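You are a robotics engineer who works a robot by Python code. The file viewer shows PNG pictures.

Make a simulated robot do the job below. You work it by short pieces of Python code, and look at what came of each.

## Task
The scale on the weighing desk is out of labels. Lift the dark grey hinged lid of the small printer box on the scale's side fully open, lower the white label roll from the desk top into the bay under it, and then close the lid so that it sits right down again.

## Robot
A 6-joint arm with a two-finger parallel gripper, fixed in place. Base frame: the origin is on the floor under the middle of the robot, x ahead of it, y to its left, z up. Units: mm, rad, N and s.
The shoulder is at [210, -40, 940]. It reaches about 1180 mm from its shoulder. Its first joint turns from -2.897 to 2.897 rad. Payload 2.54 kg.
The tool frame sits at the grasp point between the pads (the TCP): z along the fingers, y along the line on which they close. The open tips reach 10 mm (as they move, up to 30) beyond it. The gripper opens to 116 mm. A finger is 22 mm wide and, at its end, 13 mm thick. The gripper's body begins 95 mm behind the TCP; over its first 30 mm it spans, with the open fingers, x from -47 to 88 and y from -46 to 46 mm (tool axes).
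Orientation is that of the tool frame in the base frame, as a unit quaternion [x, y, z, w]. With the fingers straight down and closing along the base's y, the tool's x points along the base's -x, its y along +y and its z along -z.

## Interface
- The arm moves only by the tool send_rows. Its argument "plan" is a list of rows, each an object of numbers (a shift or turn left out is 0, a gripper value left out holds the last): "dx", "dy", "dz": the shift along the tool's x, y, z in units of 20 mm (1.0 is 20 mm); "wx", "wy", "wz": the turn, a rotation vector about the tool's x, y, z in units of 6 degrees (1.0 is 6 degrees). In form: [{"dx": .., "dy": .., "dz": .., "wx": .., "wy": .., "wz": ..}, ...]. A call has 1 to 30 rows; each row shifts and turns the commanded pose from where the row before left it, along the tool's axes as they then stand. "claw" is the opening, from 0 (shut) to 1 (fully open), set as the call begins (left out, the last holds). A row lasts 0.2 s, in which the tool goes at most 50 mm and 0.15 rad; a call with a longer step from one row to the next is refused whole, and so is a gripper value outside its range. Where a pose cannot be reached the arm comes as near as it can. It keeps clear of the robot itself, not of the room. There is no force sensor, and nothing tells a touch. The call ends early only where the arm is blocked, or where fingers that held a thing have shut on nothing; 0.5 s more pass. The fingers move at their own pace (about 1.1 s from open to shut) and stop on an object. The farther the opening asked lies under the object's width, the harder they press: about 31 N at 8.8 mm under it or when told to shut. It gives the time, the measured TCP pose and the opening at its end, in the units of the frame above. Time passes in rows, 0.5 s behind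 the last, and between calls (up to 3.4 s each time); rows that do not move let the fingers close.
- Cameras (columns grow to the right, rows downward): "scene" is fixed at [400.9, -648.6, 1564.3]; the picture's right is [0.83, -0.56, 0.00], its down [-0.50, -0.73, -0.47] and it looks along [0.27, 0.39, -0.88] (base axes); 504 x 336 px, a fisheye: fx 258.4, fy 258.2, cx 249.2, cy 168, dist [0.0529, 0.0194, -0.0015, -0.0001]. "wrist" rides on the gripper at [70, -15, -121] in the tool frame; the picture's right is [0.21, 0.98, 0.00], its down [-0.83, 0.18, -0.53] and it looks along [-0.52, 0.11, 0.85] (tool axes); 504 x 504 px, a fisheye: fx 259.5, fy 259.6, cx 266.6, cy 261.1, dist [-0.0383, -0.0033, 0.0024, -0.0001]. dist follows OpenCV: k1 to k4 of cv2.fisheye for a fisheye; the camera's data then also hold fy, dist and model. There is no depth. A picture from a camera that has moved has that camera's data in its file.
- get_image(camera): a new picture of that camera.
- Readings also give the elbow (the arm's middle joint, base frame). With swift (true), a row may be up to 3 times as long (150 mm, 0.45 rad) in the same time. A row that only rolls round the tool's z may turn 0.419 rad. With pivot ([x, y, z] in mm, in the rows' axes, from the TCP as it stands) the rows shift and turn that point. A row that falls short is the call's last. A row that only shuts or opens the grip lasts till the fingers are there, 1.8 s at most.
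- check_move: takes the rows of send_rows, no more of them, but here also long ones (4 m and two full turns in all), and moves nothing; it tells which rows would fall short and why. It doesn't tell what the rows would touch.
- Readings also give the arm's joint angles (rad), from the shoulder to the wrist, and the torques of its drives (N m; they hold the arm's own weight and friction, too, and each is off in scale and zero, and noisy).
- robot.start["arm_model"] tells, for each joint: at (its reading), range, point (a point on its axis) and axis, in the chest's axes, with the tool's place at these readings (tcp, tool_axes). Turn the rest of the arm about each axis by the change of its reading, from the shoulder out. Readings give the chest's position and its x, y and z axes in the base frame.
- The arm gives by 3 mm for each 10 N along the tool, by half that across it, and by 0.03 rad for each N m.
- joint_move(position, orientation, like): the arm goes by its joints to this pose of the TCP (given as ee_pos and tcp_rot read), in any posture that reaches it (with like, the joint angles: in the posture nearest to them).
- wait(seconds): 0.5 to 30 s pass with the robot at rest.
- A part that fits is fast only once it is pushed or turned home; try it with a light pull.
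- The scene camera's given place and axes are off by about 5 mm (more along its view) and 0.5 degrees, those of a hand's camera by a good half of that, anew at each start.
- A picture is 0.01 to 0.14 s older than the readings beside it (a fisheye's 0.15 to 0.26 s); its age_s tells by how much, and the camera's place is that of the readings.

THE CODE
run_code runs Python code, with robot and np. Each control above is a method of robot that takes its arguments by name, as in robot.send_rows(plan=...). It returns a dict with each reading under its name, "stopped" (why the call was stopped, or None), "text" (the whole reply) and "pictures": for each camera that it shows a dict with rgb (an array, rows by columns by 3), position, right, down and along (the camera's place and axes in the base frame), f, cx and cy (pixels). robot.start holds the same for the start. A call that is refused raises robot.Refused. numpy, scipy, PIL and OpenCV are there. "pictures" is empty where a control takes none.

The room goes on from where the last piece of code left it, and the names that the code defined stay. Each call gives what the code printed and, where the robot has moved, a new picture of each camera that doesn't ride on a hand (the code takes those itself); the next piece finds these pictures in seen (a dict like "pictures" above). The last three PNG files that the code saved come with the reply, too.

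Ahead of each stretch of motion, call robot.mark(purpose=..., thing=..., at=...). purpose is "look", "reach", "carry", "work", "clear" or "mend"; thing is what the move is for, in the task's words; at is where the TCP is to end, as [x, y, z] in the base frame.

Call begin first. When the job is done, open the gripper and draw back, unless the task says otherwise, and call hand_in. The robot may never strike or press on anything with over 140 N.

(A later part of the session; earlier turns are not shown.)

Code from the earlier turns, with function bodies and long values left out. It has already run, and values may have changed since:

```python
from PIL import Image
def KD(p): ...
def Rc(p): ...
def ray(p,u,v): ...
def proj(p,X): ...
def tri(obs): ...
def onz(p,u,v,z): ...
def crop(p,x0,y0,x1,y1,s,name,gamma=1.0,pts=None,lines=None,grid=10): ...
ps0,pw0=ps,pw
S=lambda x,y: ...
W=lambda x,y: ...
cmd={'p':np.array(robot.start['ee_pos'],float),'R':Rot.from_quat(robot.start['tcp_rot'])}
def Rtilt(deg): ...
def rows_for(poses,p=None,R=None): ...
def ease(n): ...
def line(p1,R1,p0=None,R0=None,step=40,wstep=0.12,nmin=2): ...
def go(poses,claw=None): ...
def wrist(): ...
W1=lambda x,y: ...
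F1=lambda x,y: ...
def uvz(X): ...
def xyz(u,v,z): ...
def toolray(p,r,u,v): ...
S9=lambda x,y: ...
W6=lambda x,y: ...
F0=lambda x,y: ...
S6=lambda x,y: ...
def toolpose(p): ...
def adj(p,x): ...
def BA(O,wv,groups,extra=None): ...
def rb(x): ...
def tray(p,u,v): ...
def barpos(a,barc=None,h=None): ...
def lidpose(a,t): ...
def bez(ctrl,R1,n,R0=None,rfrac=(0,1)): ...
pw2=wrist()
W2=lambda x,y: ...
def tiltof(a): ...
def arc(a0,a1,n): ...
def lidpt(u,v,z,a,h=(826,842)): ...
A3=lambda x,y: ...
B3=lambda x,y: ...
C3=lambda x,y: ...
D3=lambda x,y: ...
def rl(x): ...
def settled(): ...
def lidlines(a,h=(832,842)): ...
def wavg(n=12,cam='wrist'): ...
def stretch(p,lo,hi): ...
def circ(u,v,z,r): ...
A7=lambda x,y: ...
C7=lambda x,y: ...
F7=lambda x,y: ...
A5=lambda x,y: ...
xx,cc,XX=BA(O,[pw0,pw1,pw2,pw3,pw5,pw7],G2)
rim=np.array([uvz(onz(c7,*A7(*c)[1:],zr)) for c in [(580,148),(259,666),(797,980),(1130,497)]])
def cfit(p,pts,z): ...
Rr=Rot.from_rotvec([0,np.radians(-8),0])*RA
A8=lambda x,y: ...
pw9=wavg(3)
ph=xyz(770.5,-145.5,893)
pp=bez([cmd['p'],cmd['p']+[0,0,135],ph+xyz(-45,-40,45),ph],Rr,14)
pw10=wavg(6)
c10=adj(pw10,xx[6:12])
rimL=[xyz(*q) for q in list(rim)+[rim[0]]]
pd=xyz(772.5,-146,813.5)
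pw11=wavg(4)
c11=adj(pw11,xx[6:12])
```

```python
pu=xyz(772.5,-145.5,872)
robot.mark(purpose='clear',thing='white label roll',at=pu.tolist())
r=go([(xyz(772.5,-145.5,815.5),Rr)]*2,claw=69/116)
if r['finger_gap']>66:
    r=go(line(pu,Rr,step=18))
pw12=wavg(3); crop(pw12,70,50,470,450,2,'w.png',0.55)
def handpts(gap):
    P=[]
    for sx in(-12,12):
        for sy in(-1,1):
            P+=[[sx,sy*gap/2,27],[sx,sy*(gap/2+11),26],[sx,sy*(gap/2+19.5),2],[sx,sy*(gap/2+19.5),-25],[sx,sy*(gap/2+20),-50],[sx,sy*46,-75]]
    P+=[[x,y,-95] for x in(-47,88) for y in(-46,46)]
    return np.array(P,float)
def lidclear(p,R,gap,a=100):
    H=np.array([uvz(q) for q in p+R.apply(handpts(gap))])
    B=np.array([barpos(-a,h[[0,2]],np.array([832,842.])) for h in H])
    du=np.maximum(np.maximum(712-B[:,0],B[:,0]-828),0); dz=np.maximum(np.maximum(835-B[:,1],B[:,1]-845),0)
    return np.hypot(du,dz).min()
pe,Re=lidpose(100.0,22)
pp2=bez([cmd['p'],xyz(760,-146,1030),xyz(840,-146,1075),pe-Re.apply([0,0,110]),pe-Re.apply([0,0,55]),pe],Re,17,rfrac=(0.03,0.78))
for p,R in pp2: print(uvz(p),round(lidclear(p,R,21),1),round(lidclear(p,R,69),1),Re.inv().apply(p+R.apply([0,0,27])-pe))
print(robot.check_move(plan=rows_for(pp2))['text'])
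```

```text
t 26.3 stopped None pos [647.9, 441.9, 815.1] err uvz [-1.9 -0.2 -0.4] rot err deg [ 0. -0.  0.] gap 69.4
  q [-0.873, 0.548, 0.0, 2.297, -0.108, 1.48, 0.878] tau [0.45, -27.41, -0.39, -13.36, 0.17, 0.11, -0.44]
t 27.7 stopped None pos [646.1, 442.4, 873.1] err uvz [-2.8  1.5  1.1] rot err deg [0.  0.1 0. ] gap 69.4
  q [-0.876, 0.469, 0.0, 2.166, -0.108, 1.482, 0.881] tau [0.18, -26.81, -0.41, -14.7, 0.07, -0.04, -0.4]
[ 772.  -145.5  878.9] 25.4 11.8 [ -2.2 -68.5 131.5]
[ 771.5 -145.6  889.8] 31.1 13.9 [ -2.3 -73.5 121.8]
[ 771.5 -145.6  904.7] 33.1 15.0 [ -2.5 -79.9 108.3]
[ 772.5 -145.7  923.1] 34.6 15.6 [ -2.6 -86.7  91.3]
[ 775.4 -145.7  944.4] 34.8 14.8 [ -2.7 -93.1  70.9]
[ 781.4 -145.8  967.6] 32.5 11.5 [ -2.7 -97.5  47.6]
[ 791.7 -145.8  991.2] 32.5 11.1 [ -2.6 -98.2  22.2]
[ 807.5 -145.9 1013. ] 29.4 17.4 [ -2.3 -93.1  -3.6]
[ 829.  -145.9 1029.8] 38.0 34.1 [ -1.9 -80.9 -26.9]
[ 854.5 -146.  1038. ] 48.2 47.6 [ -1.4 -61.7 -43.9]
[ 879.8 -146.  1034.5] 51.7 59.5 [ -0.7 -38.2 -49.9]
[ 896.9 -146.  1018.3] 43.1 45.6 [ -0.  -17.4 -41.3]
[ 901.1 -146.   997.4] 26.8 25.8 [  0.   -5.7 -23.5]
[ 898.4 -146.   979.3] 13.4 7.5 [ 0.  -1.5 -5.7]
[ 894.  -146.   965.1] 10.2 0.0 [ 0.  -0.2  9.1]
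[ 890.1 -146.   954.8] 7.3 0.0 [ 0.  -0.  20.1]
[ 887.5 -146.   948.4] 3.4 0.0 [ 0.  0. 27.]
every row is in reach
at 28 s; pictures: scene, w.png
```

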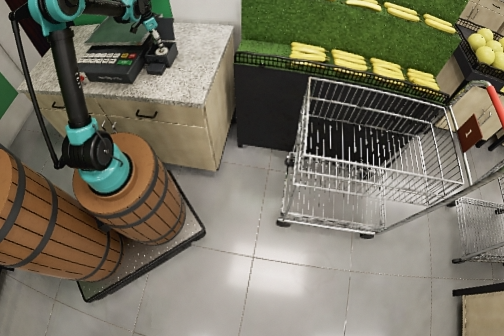

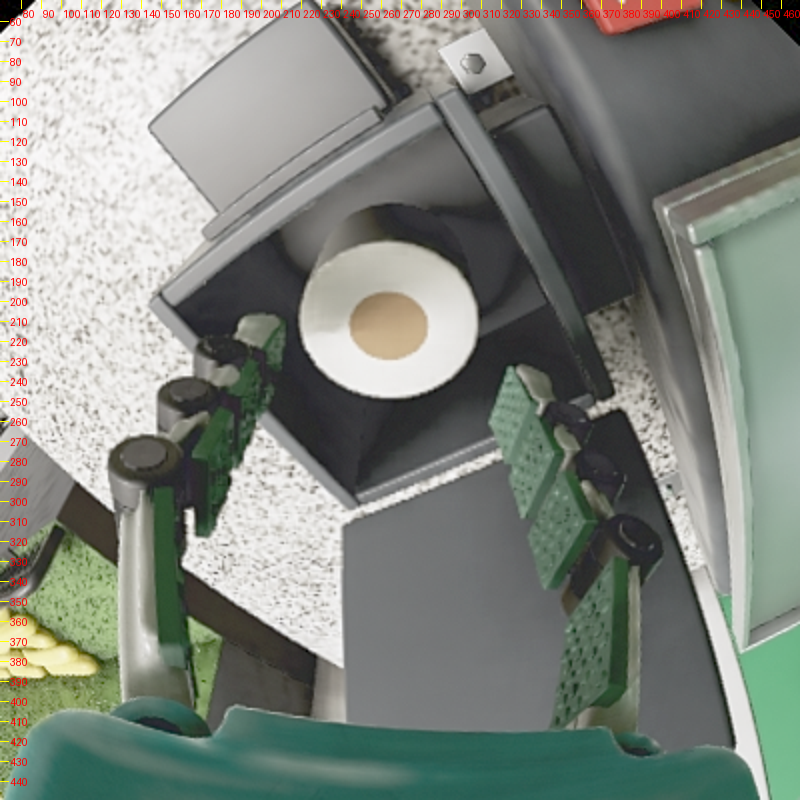

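```python
pe,Re=lidpose(100.4,22)
pp2=bez([cmd['p'],xyz(760,-146,1030),xyz(845,-146,1070),pe-Re.apply([0,0,110]),pe-Re.apply([0,0,60]),pe],Re,18,rfrac=(0.03,0.78))
robot.mark(purpose='reach',thing='dark grey hinged lid',at=pe.tolist())
r=go(pp2,claw=22/116)
pw13=settled()
crop(adj(pw13,xx[6:12]),110,60,370,360,3,'w.png',0.6,lines=lidlines(98))
```

```text
t 31.8 stopped None pos [727.4, 522.3, 947.5] err uvz [-4.5  1.  -0.6] rot err deg [ 0.3 -0.  -0.2] gap 22.0
  q [-0.82, 0.955, 0.0, 1.627, 0.014, 1.958, 1.607] tau [0.33, -39.35, -0.3, -16.38, 0.35, 0.88, -0.45]
  settled [ 885.9 -146.7  947.5] err [-2.2 -0.7 -0.5] radial -1.6 tang -1.7 rot [ 0.1 -0.1 -0.1]
at 32 s; pictures: scene, w.png
```

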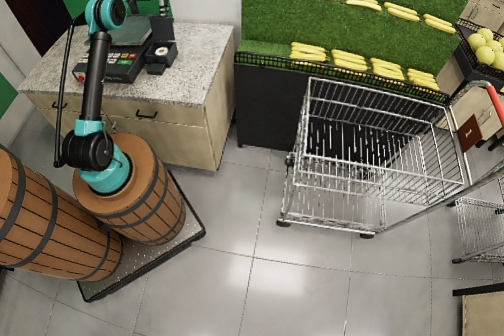

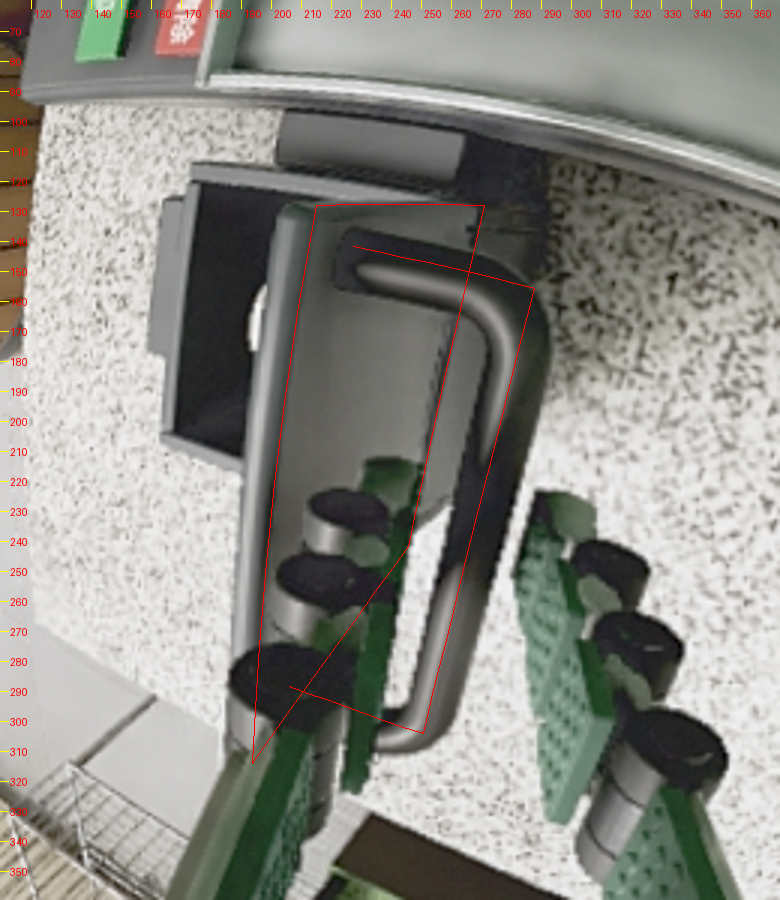

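```python
r=go([(cmd['p'],cmd['R'])],claw=5.5/116)
if 9<r['finger_gap']<14:
    pp=[lidpose(100+(-0.7-100)*s,22-52*s) for s in ease(17)]
    robot.mark(purpose='work',thing='dark grey hinged lid',at=pp[-1][0].tolist())
    r=go(pp); pw14=settled()
    crop(adj(pw14,xx[6:12]),100,10,420,340,4,'w.png',0.6,lines=lidlines(0))
    crop(wavg(4,'scene'),110,0,200,90,11,'s.png',0.6)
```

```text
t 33.1 stopped None pos [726.9, 521.8, 947.1] err uvz [-5.2  1.  -1. ] rot err deg [0.2 0.1 0.3] gap 11.6
  q [-0.82, 0.951, 0.0, 1.63, 0.014, 1.958, 1.614] tau [0.21, -38.2, -0.36, -17.31, 0.47, 0.22, -0.5]
t 36.9 stopped None pos [614.7, 406.8, 891.2] err uvz [-0.8 -1.   2.5] rot err deg [-0.4 -0.   0.2] gap 11.6
  q [-0.848, 0.211, 0.0, 2.334, -0.037, 1.04, 1.646] tau [1.77, -22.45, -0.39, -12.65, -0.26, 0.89, -0.54]
  settled [ 724.  -146.6  890.3] err [ 0.9 -0.6  1.6] radial -0.4 tang 1.9 rot [-0.6 -0.1  0. ]
at 37 s; pictures: scene, w.png, s.png
```

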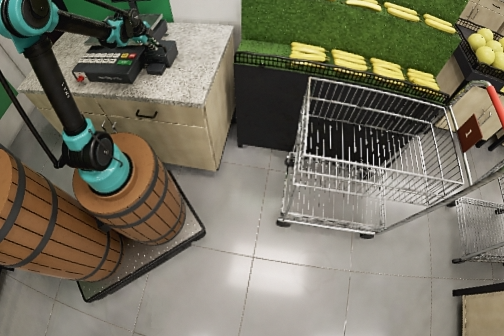

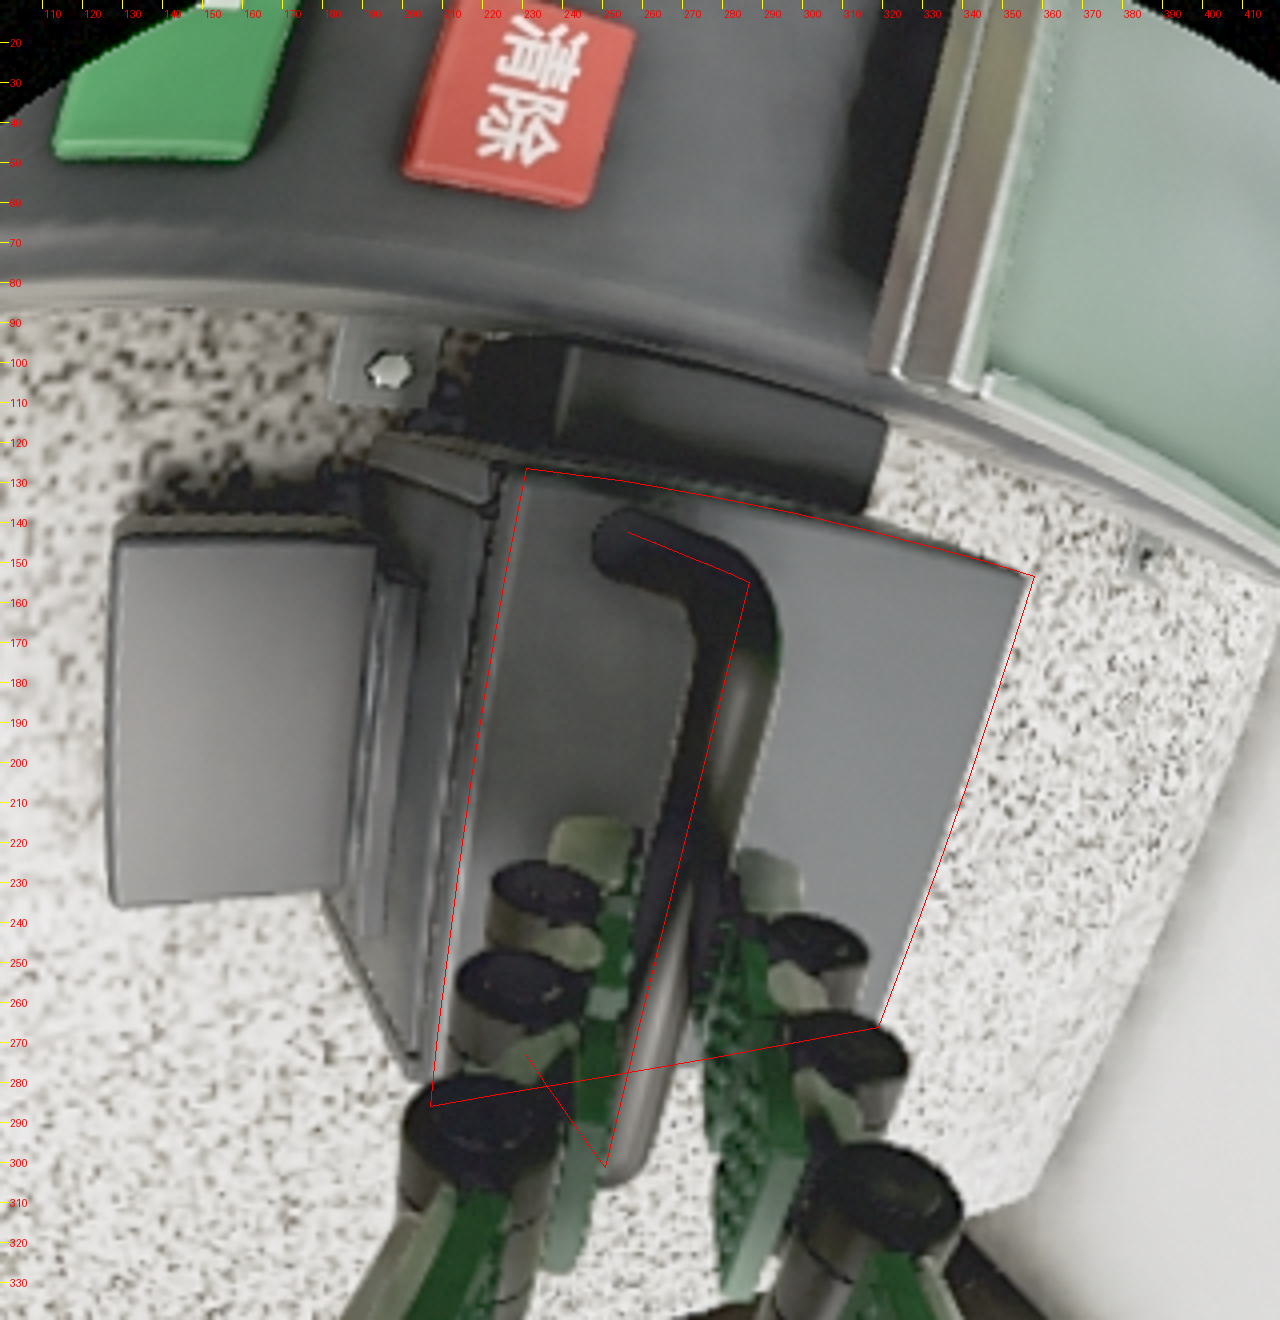

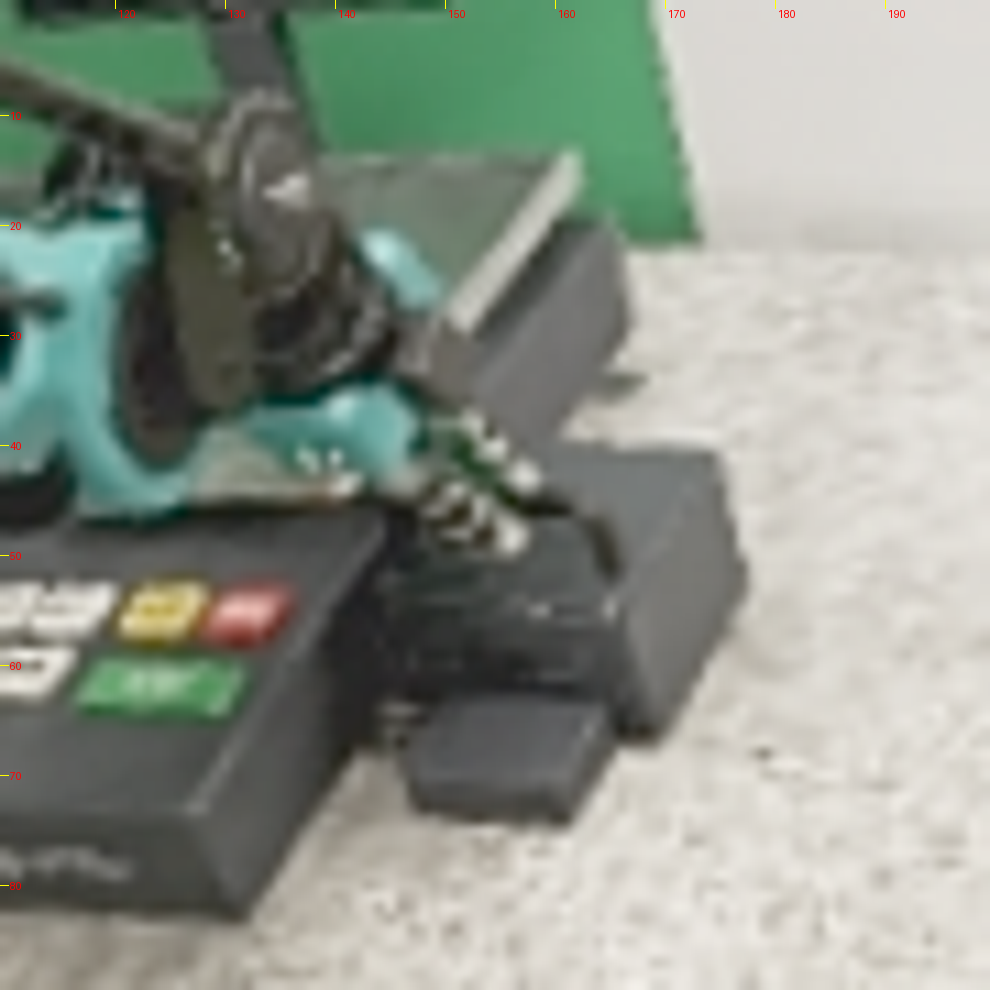

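```python
pp=[lidpose(a,-30) for a in(-2,-2.9,-2.9)]
robot.mark(purpose='work',thing='dark grey hinged lid',at=pp[-1][0].tolist())
r=go(pp); pw15=settled(); pw15=wavg(4)
def side(L,name,box=(180,105,300,215),s=5):
    ims=[]
    for p in L:
        crop(p,*box,s,'tmp.jpg',0.55); ims.append(np.array(Image.open('tmp.jpg')))
    Image.fromarray(np.hstack(ims)).save(name)
side([pw2,pw14,pw15],'cmp.png')
```

```text
t 37.6 stopped None pos [615.1, 406.3, 890.5] err uvz [ 0.4 -1.6  5.8] rot err deg [-0.4 -0.   0.2] gap 11.6
  q [-0.85, 0.213, 0.0, 2.34, -0.038, 1.038, 1.648] tau [1.88, -22.75, -0.45, -7.75, -0.1, 2.83, -0.55]
  settled [ 721.4 -146.3  888.5] err [-0.5 -0.3  3.8] radial 1.5 tang 3.5 rot [-0.6 -0.   0.1]
at 38 s; pictures: scene, cmp.png
```

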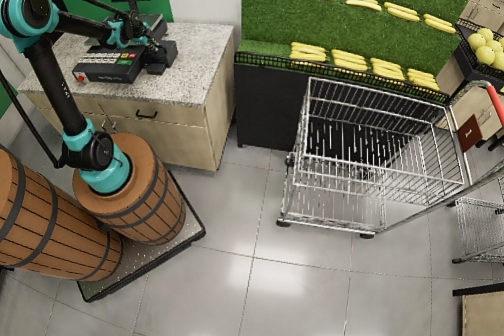

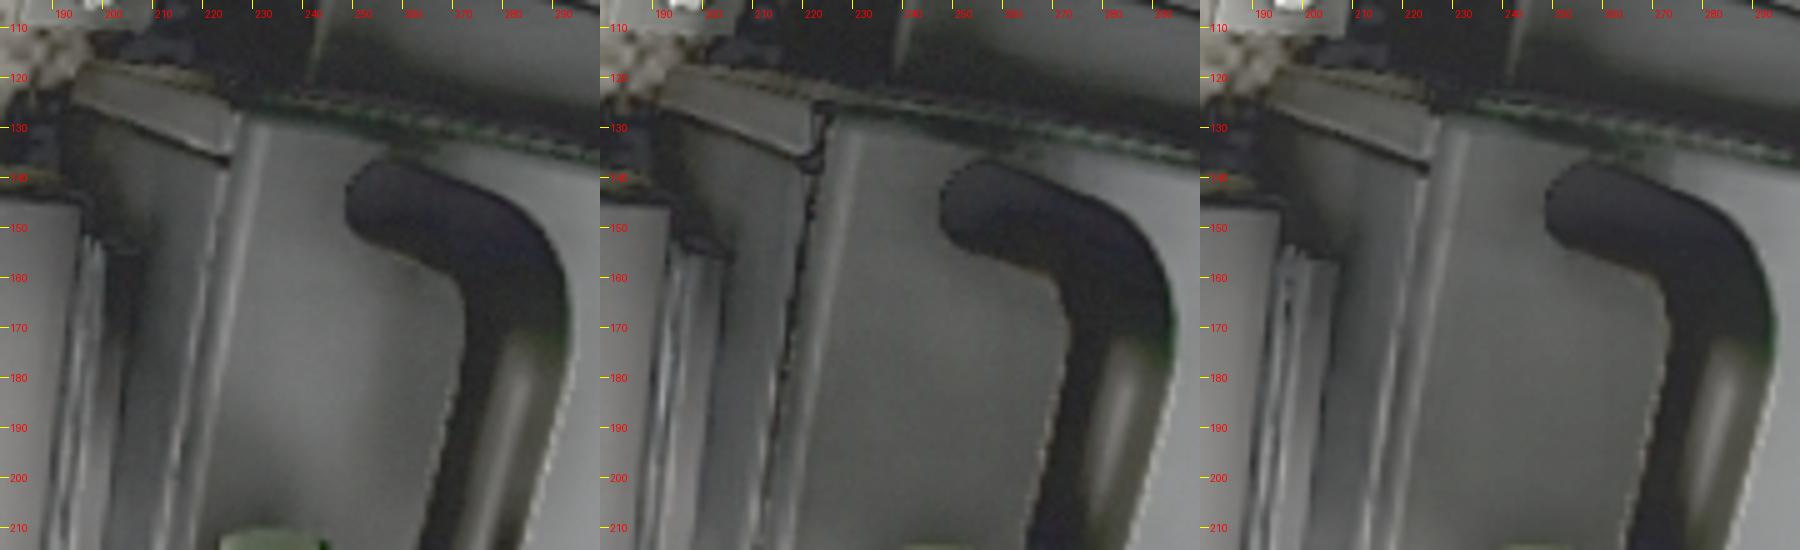

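```python
p0_,R0_=lidpose(-0.6,-30); pend=xyz(650,-146,1050)
robot.mark(purpose='clear',thing='dark grey hinged lid',at=pend.tolist())
r=go([(p0_,R0_)]*2,claw=30/116)
if r['finger_gap']>24:
    pw16=wrist()
    r=go(bez([p0_,p0_-R0_.apply([0,0,80]),pend],Rtilt(-22),8,rfrac=(0.3,1)))
    pw17=wavg(4); crop(pw17,170,90,390,290,5,'w.png',0.55)
    side([ps0,wavg(6,'scene')],'cmp.png',(60,0,200,100),6)
    side([pw2,pw16],'cmp2.png')
```

```text
t 38.5 stopped None pos [612.8, 405.6, 889.9] err uvz [-3.  -0.5  1.1] rot err deg [-0.  -0.1  0. ] gap 29.9
  q [-0.85, 0.211, 0.0, 2.337, -0.038, 1.047, 1.648] tau [0.08, -18.59, -0.5, -14.27, 0.18, -0.64, -0.43]
t 40.5 stopped None pos [562.3, 354.4, 1050.4] err uvz [-1.8 -1.   0.4] rot err deg [ 0.1 -0.2  0. ] gap 29.9
  q [-0.855, -0.096, 0.0, 1.843, -0.031, 1.19, 1.648] tau [0.89, -12.66, -0.47, -17.16, 0.23, -0.39, -0.45]
at 41 s; pictures: scene, w.png, cmp.png, cmp2.png
```

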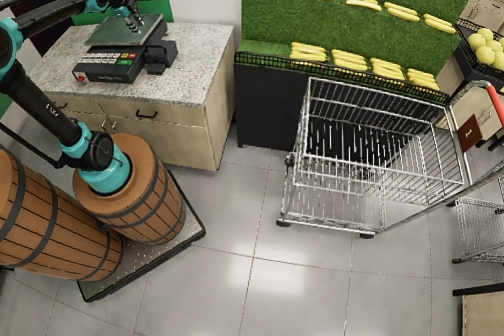

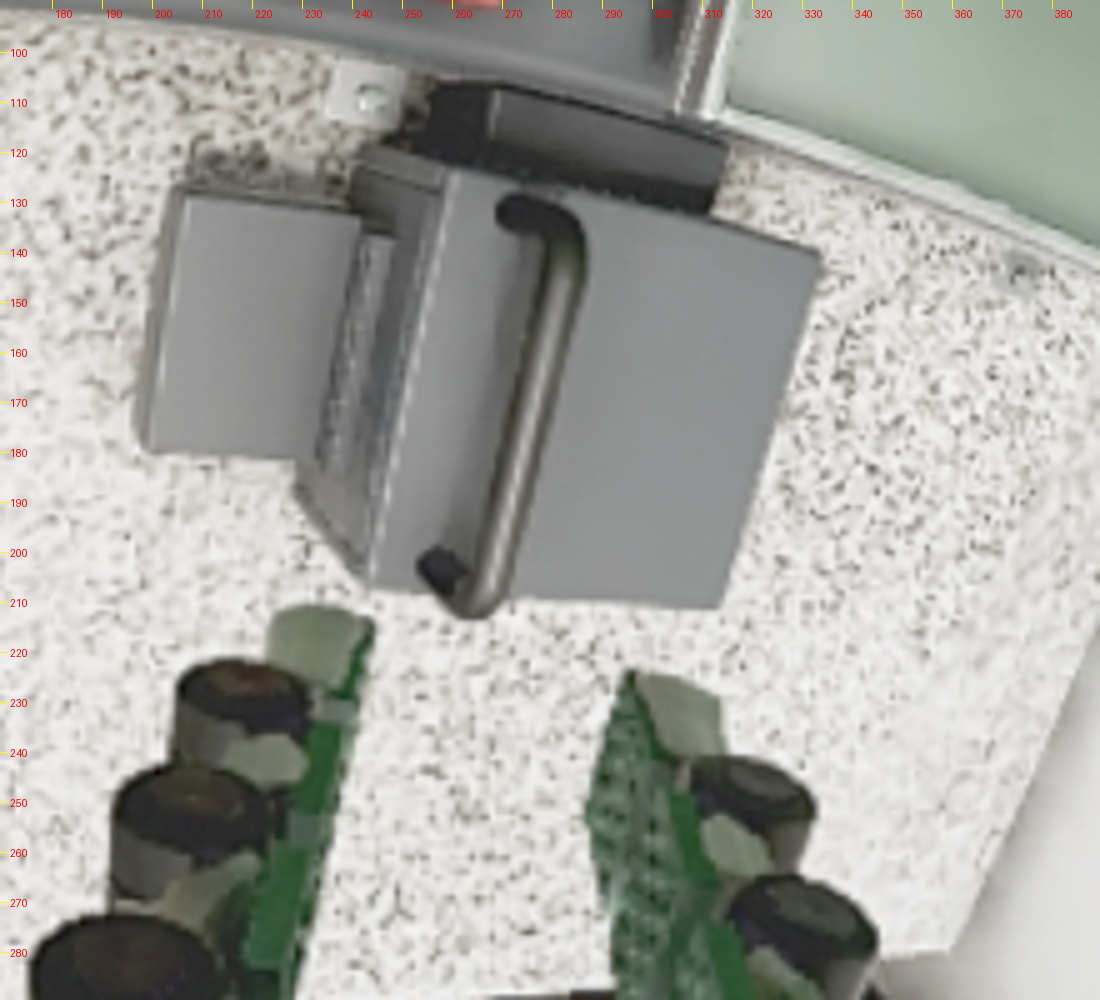

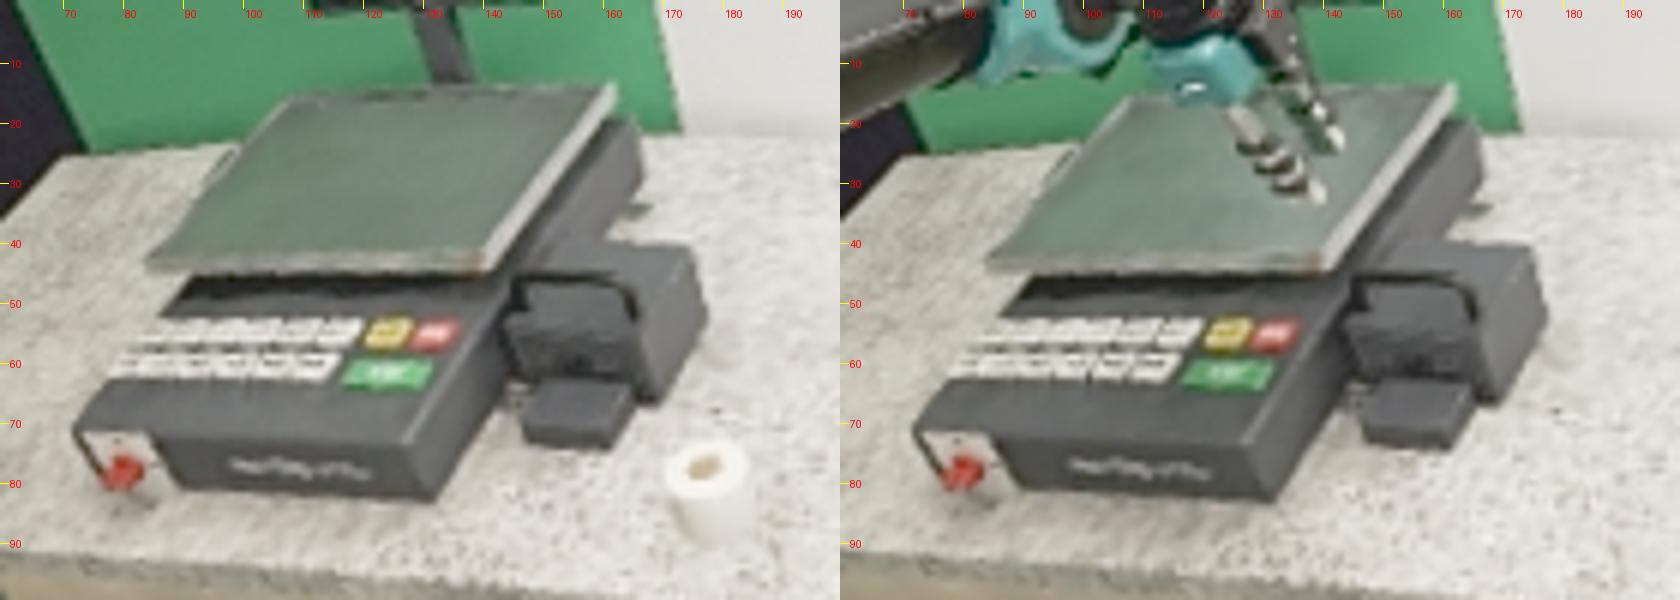

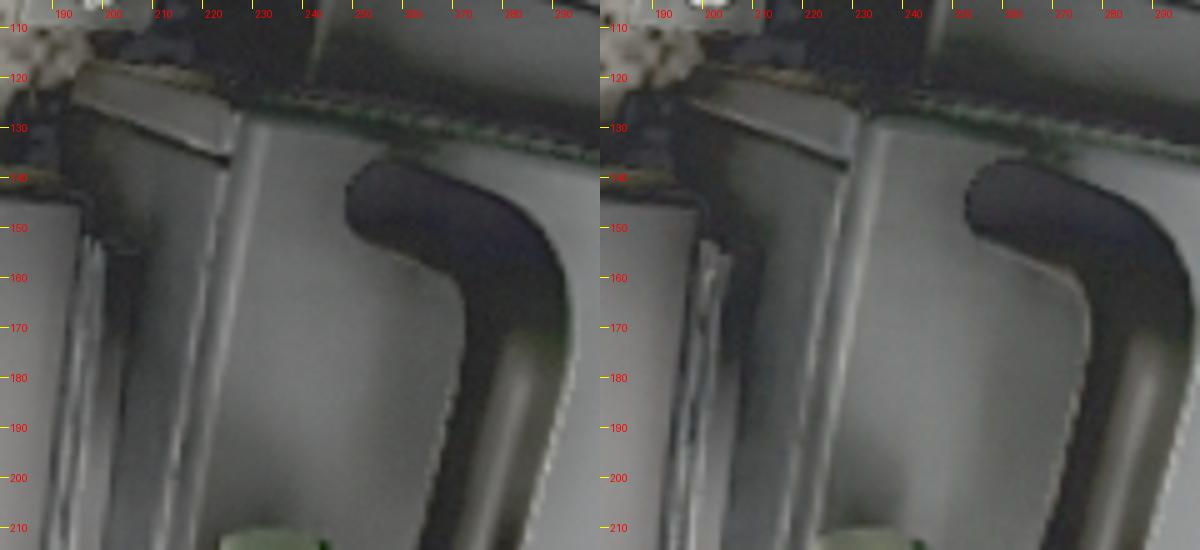

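Request:
hand_in()

```text
Handed in.
```

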